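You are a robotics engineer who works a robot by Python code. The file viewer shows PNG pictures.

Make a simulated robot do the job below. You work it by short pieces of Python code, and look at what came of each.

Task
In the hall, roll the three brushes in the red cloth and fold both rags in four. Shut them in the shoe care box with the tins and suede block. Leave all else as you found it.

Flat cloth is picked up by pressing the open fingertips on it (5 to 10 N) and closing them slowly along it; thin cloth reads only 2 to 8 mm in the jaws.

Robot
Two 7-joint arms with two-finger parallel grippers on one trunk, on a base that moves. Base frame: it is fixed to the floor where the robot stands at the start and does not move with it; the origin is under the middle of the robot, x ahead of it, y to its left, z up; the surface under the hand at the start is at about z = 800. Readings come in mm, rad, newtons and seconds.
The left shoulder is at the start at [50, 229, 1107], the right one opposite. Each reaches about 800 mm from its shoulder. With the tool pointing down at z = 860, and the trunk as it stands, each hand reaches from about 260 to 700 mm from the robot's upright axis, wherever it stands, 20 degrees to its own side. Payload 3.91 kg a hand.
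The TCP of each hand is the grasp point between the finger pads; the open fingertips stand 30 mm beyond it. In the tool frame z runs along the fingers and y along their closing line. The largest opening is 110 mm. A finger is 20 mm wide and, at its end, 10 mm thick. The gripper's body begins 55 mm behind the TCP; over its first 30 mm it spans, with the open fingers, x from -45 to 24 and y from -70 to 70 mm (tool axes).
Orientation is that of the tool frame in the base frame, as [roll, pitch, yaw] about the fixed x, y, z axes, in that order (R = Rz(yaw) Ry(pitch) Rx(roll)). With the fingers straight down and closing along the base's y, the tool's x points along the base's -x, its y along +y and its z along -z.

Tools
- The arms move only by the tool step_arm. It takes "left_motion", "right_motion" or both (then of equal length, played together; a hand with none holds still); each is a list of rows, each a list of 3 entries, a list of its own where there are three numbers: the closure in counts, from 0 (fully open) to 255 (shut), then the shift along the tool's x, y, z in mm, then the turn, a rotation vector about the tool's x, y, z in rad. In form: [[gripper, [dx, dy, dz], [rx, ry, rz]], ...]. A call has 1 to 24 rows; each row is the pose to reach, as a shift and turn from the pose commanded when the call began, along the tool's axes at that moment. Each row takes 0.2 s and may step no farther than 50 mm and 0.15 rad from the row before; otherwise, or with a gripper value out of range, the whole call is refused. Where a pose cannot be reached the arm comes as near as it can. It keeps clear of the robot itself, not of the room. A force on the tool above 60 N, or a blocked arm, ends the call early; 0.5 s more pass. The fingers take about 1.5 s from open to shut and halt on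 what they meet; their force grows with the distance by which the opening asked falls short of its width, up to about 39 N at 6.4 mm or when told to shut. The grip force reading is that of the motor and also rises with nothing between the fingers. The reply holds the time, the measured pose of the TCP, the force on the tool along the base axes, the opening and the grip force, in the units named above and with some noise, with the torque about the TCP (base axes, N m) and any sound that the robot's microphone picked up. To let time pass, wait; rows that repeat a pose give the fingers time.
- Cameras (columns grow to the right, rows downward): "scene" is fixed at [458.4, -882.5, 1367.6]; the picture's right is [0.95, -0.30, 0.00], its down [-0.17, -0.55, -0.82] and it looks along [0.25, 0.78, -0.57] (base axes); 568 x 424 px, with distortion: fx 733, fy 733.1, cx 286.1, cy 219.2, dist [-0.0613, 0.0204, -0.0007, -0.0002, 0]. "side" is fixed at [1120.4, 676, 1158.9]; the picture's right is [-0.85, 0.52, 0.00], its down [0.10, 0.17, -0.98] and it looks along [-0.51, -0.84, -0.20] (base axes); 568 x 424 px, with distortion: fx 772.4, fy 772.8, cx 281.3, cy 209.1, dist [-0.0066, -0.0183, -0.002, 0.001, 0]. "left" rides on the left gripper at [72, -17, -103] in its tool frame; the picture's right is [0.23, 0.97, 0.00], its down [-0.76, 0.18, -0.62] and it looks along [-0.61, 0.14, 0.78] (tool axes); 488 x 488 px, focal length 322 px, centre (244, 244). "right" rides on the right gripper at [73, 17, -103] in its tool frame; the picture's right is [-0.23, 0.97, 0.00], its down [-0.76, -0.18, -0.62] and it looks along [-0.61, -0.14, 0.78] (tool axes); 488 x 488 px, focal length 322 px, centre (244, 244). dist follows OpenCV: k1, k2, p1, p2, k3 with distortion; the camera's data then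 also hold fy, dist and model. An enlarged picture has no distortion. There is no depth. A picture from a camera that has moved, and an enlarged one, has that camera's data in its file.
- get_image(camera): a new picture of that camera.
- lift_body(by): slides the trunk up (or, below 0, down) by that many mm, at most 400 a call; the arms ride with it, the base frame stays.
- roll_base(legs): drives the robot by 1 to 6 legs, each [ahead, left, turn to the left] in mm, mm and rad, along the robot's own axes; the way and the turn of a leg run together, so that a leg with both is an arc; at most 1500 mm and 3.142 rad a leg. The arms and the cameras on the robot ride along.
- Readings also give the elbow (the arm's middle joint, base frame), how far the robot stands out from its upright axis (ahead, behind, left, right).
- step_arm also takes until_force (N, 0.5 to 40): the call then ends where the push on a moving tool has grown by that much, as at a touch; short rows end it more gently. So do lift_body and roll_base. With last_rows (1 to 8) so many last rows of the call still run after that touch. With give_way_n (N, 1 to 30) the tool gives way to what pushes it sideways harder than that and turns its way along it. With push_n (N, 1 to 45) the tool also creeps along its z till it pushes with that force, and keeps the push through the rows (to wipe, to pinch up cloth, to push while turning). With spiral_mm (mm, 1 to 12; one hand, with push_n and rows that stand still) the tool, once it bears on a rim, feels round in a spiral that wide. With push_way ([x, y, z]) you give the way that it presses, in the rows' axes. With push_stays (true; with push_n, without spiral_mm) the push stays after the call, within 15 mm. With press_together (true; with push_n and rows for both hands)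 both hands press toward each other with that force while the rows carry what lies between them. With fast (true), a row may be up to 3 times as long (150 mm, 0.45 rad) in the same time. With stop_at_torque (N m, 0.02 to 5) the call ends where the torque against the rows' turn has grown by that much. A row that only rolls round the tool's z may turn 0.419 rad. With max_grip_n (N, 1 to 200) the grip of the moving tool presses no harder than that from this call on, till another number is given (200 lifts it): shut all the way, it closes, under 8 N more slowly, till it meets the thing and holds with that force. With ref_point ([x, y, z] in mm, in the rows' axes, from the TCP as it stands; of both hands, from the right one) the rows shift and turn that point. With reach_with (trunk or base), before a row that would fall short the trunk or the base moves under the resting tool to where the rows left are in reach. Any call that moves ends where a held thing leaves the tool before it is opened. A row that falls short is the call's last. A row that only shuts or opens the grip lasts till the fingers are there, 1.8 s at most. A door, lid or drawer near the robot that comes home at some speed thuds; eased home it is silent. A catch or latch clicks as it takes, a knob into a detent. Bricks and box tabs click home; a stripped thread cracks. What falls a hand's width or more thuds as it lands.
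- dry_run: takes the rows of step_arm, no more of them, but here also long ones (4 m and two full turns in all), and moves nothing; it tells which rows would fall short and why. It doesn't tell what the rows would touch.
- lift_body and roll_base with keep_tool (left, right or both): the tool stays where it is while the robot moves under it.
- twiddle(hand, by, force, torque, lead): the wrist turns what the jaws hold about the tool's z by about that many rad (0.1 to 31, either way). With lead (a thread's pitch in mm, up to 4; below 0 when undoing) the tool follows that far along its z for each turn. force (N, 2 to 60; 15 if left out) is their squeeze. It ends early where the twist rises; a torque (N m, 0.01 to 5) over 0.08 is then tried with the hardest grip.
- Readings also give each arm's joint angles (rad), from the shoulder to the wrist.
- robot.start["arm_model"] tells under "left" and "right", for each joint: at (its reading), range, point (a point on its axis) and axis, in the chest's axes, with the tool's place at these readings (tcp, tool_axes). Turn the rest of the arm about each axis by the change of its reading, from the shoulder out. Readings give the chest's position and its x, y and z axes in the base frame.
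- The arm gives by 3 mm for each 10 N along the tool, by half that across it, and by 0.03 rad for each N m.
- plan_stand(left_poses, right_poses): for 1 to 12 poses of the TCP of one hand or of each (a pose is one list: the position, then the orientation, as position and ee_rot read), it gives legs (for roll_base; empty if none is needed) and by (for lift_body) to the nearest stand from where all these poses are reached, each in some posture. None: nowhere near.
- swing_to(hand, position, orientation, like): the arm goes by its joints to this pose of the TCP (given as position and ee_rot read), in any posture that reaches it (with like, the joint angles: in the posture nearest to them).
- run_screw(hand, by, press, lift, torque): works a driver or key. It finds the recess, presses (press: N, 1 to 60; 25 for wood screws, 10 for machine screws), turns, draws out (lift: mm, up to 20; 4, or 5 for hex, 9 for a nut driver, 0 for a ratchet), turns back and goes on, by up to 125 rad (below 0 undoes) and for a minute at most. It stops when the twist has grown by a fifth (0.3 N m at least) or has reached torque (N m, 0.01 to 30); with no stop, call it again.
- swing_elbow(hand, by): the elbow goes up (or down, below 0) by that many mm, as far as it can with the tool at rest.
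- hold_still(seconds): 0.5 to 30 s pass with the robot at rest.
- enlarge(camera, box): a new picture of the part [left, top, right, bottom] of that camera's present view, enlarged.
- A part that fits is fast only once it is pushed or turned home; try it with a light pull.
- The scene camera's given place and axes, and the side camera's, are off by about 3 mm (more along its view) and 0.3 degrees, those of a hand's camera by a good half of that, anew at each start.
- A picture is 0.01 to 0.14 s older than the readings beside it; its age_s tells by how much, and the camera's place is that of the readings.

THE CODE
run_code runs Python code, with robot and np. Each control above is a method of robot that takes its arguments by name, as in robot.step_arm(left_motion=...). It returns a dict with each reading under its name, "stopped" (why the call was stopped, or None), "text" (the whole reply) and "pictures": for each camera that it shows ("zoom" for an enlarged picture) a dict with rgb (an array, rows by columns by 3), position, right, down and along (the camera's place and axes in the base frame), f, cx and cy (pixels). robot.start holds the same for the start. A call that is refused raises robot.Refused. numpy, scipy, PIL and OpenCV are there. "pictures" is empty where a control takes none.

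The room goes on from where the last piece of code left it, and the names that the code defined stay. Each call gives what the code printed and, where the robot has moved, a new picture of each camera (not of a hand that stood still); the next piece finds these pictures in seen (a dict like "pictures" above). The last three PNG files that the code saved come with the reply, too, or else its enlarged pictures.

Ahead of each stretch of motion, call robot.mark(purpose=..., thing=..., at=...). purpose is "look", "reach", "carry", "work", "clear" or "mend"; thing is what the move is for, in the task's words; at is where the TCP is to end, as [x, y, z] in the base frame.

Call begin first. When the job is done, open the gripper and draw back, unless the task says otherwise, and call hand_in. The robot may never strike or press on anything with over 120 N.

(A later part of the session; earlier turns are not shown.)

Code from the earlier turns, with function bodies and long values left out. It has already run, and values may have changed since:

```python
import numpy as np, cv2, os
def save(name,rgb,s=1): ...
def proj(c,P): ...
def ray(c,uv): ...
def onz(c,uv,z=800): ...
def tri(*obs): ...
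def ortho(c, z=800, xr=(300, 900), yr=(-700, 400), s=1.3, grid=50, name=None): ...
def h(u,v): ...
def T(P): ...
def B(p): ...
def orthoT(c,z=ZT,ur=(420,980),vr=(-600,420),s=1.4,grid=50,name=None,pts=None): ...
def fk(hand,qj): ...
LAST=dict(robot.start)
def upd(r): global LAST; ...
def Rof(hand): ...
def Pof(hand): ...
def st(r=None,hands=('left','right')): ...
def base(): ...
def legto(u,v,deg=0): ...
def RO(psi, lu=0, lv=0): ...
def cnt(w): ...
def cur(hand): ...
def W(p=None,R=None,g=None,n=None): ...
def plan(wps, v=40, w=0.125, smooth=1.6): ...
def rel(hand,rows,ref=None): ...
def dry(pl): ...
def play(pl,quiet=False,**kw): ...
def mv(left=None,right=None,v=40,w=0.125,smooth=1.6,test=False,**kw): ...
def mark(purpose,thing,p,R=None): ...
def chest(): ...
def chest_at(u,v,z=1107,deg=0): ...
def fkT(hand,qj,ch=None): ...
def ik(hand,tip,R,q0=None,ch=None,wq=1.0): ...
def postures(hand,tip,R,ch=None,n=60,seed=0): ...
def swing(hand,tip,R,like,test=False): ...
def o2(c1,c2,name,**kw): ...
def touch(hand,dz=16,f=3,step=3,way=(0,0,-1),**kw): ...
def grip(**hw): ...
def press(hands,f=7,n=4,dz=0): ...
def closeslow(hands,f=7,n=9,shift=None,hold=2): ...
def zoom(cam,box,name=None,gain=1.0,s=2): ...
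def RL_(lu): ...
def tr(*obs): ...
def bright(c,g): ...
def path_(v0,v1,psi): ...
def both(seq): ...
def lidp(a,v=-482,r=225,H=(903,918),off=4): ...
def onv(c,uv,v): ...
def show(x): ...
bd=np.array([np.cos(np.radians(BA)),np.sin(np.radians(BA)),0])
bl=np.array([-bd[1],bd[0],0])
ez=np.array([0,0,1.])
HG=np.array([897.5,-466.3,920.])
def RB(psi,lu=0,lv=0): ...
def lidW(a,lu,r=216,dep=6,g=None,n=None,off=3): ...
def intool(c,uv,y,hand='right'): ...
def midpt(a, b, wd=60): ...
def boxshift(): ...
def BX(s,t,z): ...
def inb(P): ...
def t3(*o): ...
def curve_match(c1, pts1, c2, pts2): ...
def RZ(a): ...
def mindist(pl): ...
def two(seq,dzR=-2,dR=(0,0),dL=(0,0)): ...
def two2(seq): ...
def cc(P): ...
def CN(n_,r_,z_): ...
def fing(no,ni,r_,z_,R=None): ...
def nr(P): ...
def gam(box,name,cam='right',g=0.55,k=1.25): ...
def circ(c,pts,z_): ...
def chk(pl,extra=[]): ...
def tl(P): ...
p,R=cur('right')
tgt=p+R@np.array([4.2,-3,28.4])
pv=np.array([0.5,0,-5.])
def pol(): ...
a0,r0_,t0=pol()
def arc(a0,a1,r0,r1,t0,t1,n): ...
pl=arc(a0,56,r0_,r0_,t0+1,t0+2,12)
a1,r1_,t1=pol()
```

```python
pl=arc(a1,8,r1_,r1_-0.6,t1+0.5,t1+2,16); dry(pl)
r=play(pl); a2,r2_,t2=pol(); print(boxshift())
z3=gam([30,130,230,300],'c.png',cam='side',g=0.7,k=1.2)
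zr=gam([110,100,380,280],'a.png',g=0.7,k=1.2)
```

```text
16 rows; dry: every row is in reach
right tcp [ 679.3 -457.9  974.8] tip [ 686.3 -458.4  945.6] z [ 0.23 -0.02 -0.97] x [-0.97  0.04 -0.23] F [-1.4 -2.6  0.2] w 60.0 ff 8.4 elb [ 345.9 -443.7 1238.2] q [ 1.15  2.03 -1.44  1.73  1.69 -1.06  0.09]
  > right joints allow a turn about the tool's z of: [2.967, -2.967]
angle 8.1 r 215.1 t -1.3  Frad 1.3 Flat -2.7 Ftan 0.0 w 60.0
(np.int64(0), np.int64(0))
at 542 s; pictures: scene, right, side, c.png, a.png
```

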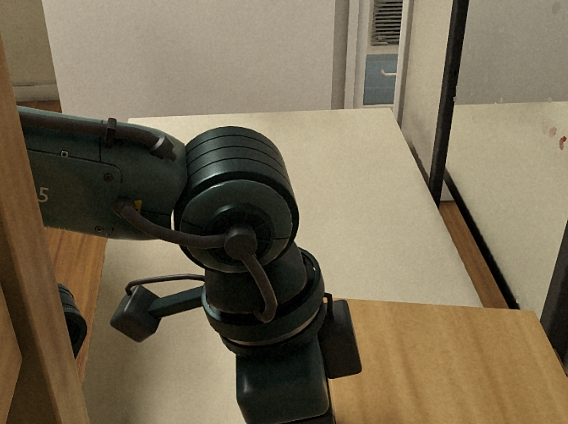

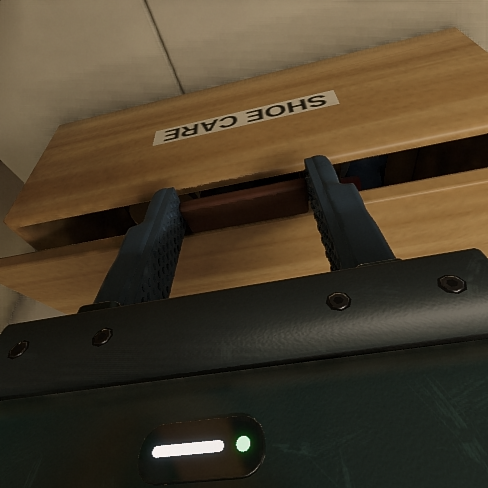

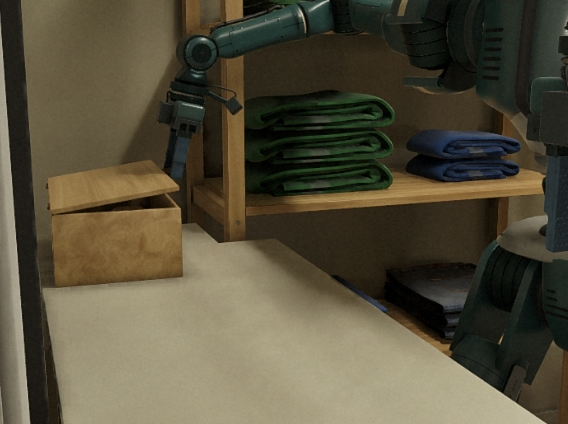

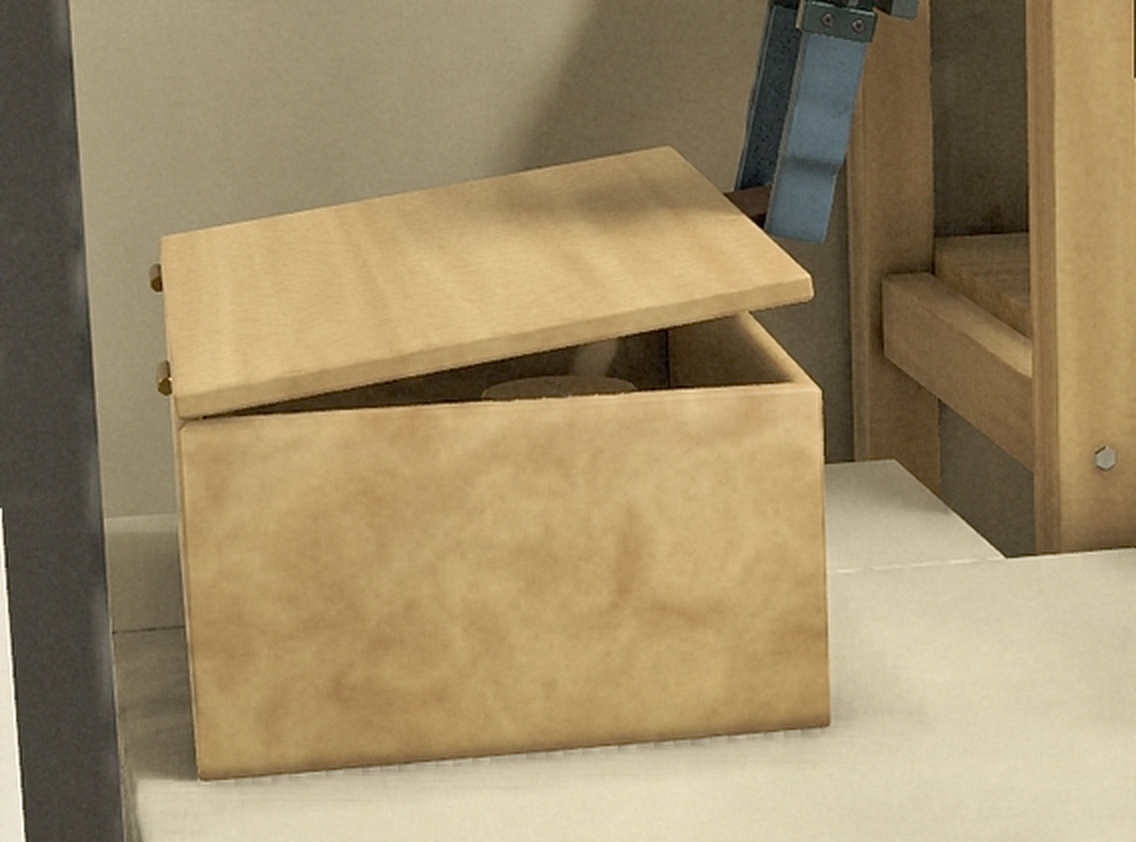

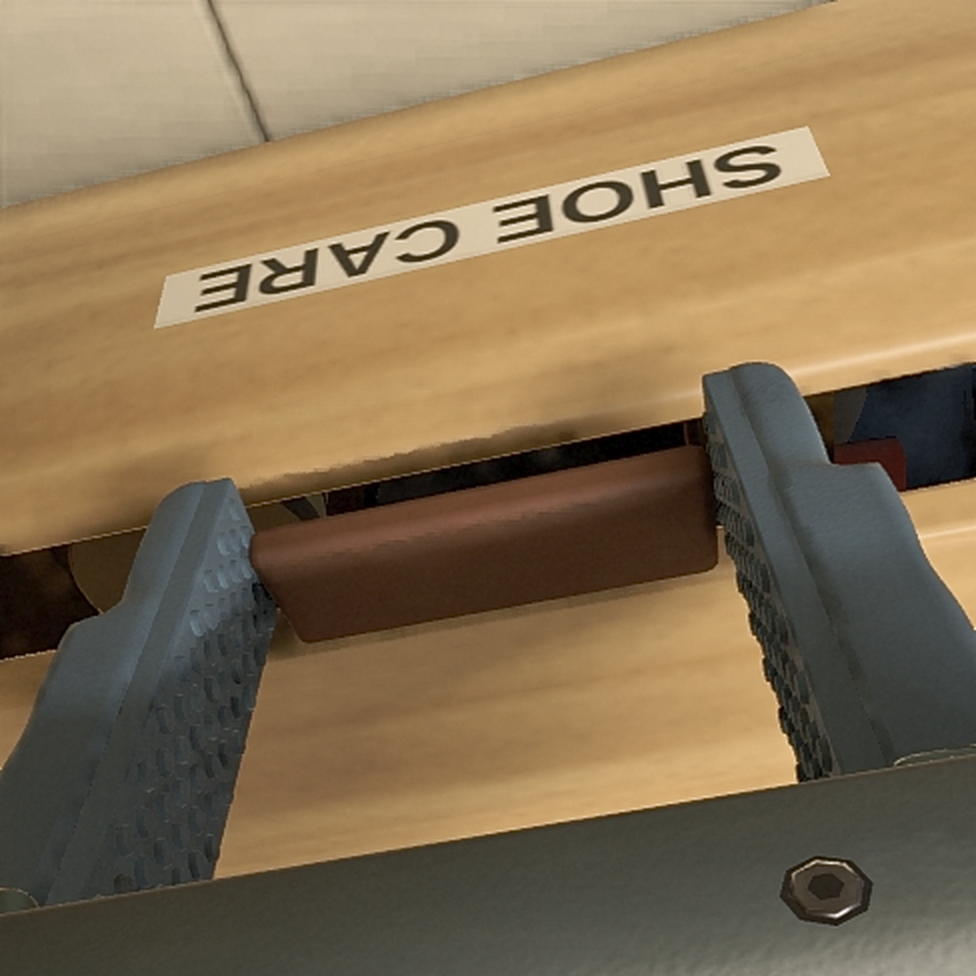

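```python
rows=[]
for a in [7,5.5,4,2.8,1.8,1.0,0.3,-0.4,-1.1,-1.8]:
    R=RB(180,12+19.3*max(a,0)/93.7); P=HG+(r2_+0.3)*(-np.cos(np.radians(a))*bd+np.sin(np.radians(a))*ez)+(t2-0.8)*bl
    rows.append((P-R@pv,R,0))
r=play(dict(right=rows),until_force=3.5); pol(); print(boxshift())
z3=gam([30,130,230,300],'c.png',cam='side',g=0.7,k=1.2)
zr=gam([110,100,380,280],'a.png',g=0.7,k=1.2)
```

```text
STOPPED: stopped in row 9 (right hand): the force on the tool changed by as much as was asked; the commanded pose now lies on the row's line, as far along as the tool got
right tcp [ 678.  -458.   945.3] tip [ 684.4 -458.4  916. ] z [ 0.21 -0.01 -0.98] x [-0.98  0.04 -0.21] F [ 0.2 -0.3 -0.1] w 60.0 ff 7.6 elb [ 356.3 -444.6 1235. ] q [ 1.13  2.   -1.51  1.7   1.69 -1.    0.08]
  > right joints allow a turn about the tool's z of: [2.967, -2.967]
  > heard: thud
  > stopped in row 9 (right hand): the force on the tool changed by as much as was asked; the commanded pose now lies on the row's line, as far along as the tool got
angle 0.2 r 214.8 t -1.4  Frad -0.2 Flat -0.3 Ftan -0.1 w 60.0
(np.int64(1), np.int64(6))
at 544 s; pictures: scene, right, side, c.png, a.png
```

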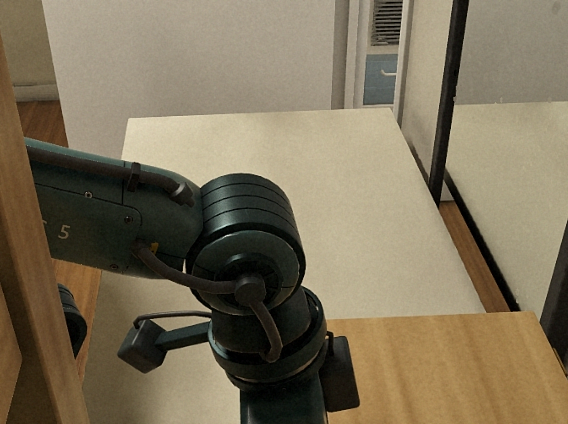

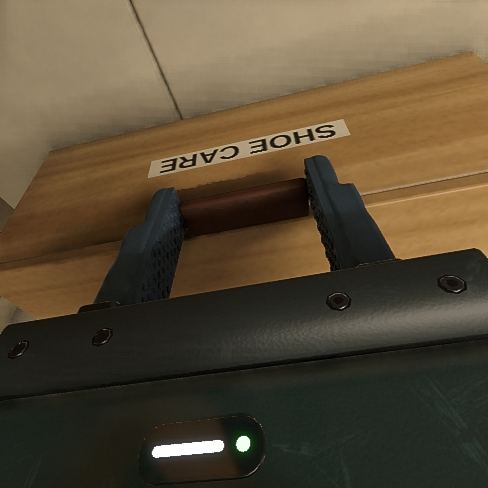

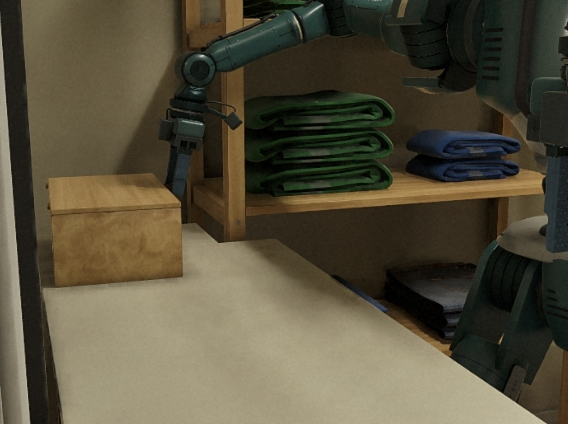

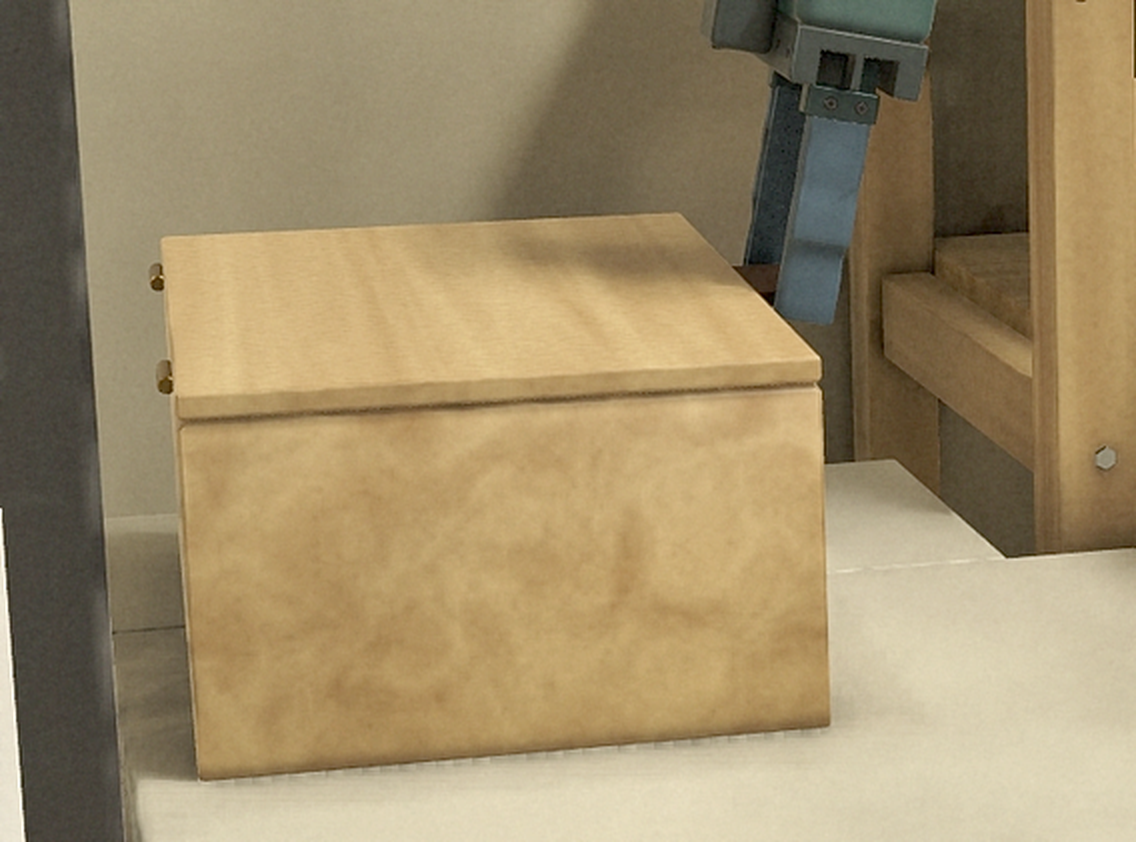

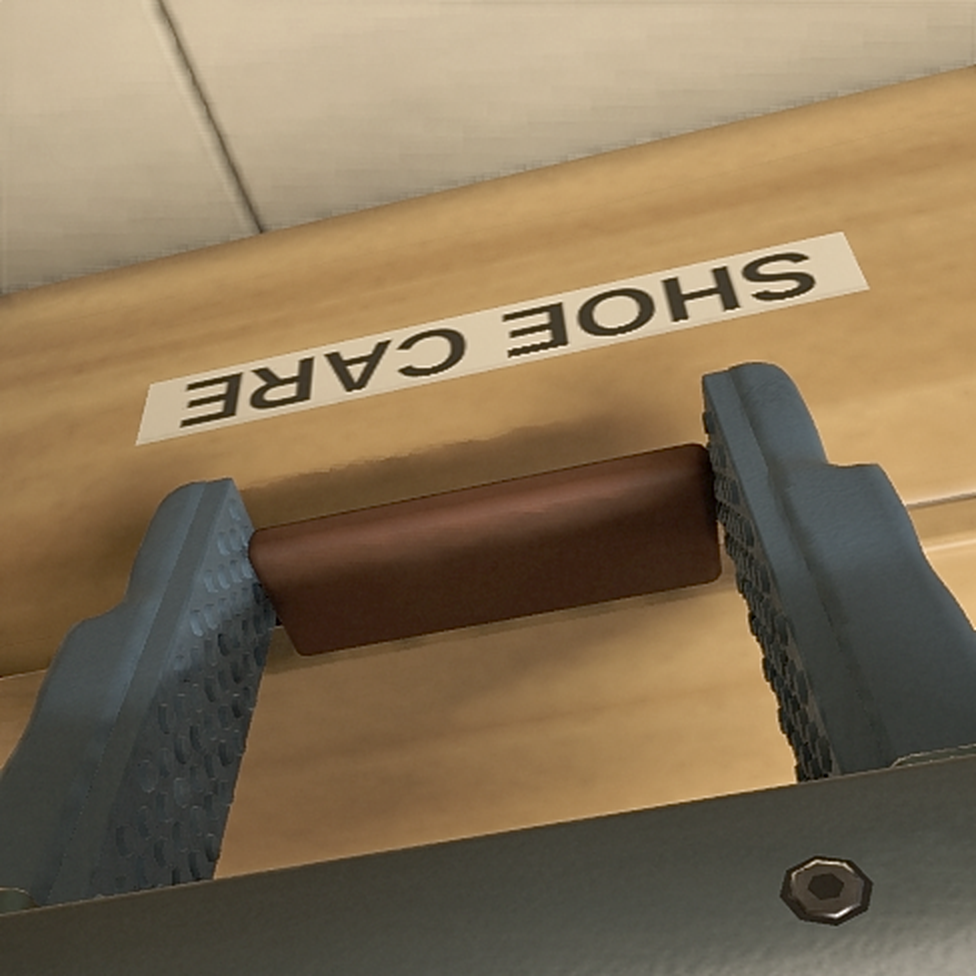

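```python
p,R=cur('right')
mark('clear','box lid',[615,-270,1010])
wc=[W(p,g=78,n=2),W(p-45*R[:,2],g=84),W([650,-390,1000],RO(178,6),g=100),W([615,-270,1010],RO(176,2),g=108)]
pl=plan(dict(right=wc),v=34,smooth=1.2); dry(pl)
r=play(pl,max_grip_n=200)
z3=gam([30,130,230,300],'c.png',cam='side',g=0.7,k=1.2)
s0=robot.start['pictures']
cur_side=robot.get_image(camera='side')['pictures']['side']['rgb']; cur_sc=robot.get_image(camera='scene')['pictures']['scene']['rgb']
M=np.concatenate([np.concatenate([s0['side']['rgb'],cur_side],1),np.concatenate([s0['scene']['rgb'],cur_sc],1)],0)
save('a.png',np.clip(255*(M/255.)**0.75*1.1,0,255).astype(np.uint8),1)
```

```text
11 rows; dry: every row is in reach
right tcp [ 613.1 -270.3 1041.2] tip [ 613.9 -270.3 1011.2] z [ 0.03  0.   -1.  ] x [-1.    0.06 -0.03] F [ 0.3 -0.  -0.5] w 108.2 ff 0.1 elb [ 360.8 -441.7 1250.1] q [ 1.07  2.   -1.03  2.28  1.75 -1.47  0.74]
  > right joints allow a turn about the tool's z of: [2.269, -3.665]
at 547 s; pictures: scene, right, side, c.png, a.png
```

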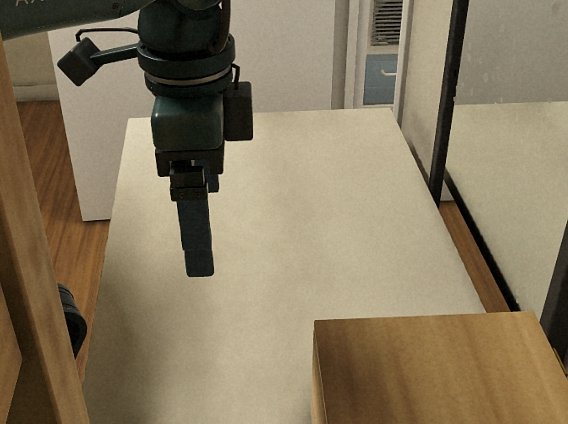

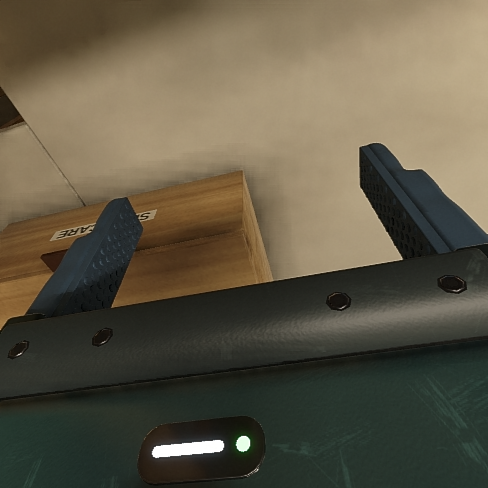

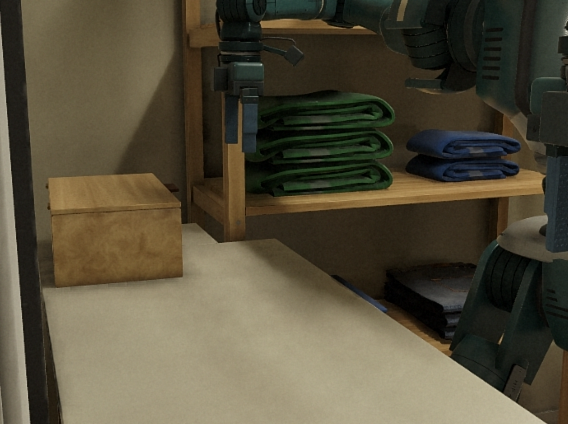

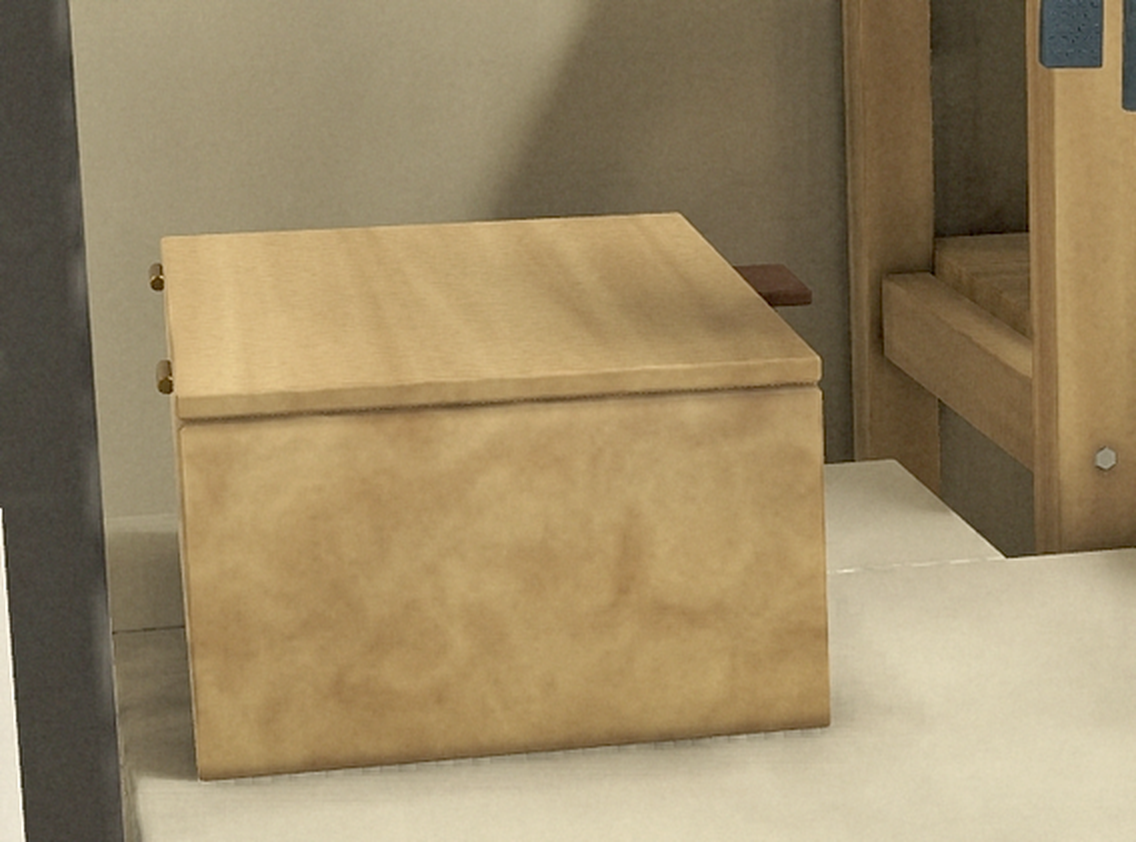

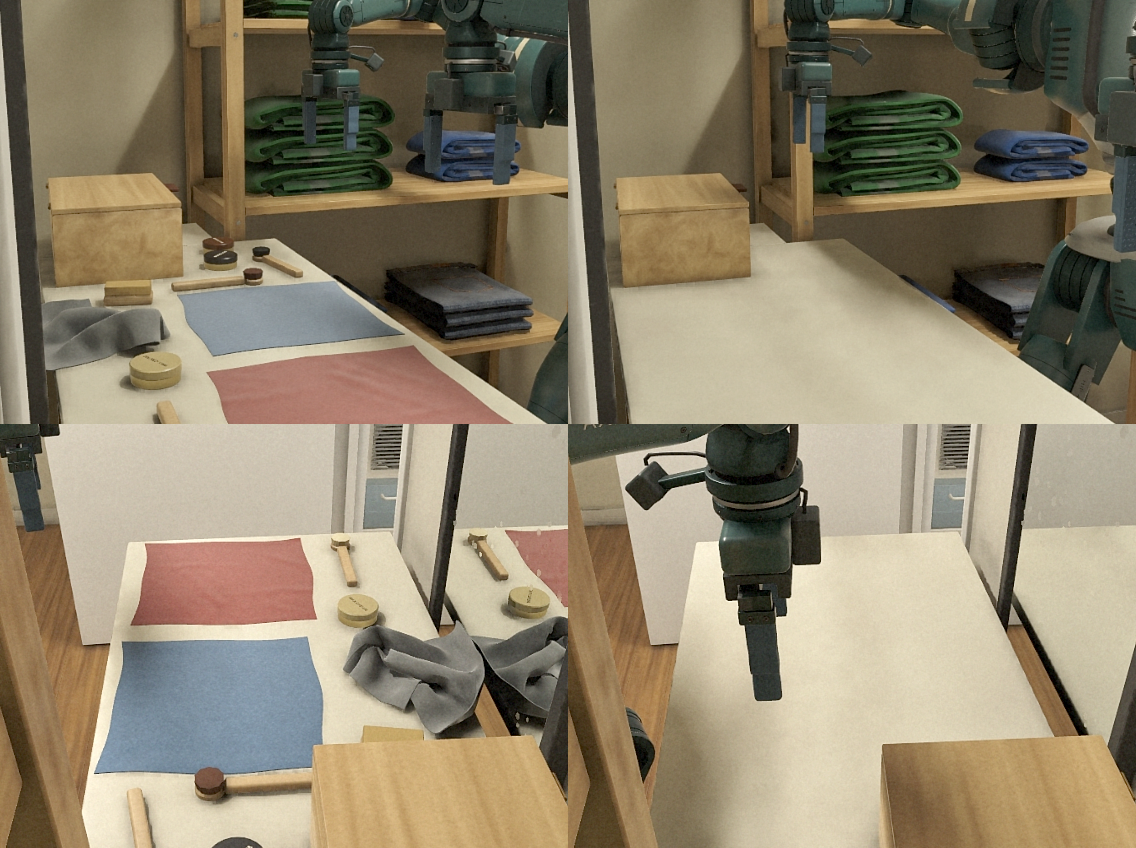

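Request:
hand_in()

```text
Handed in.
```

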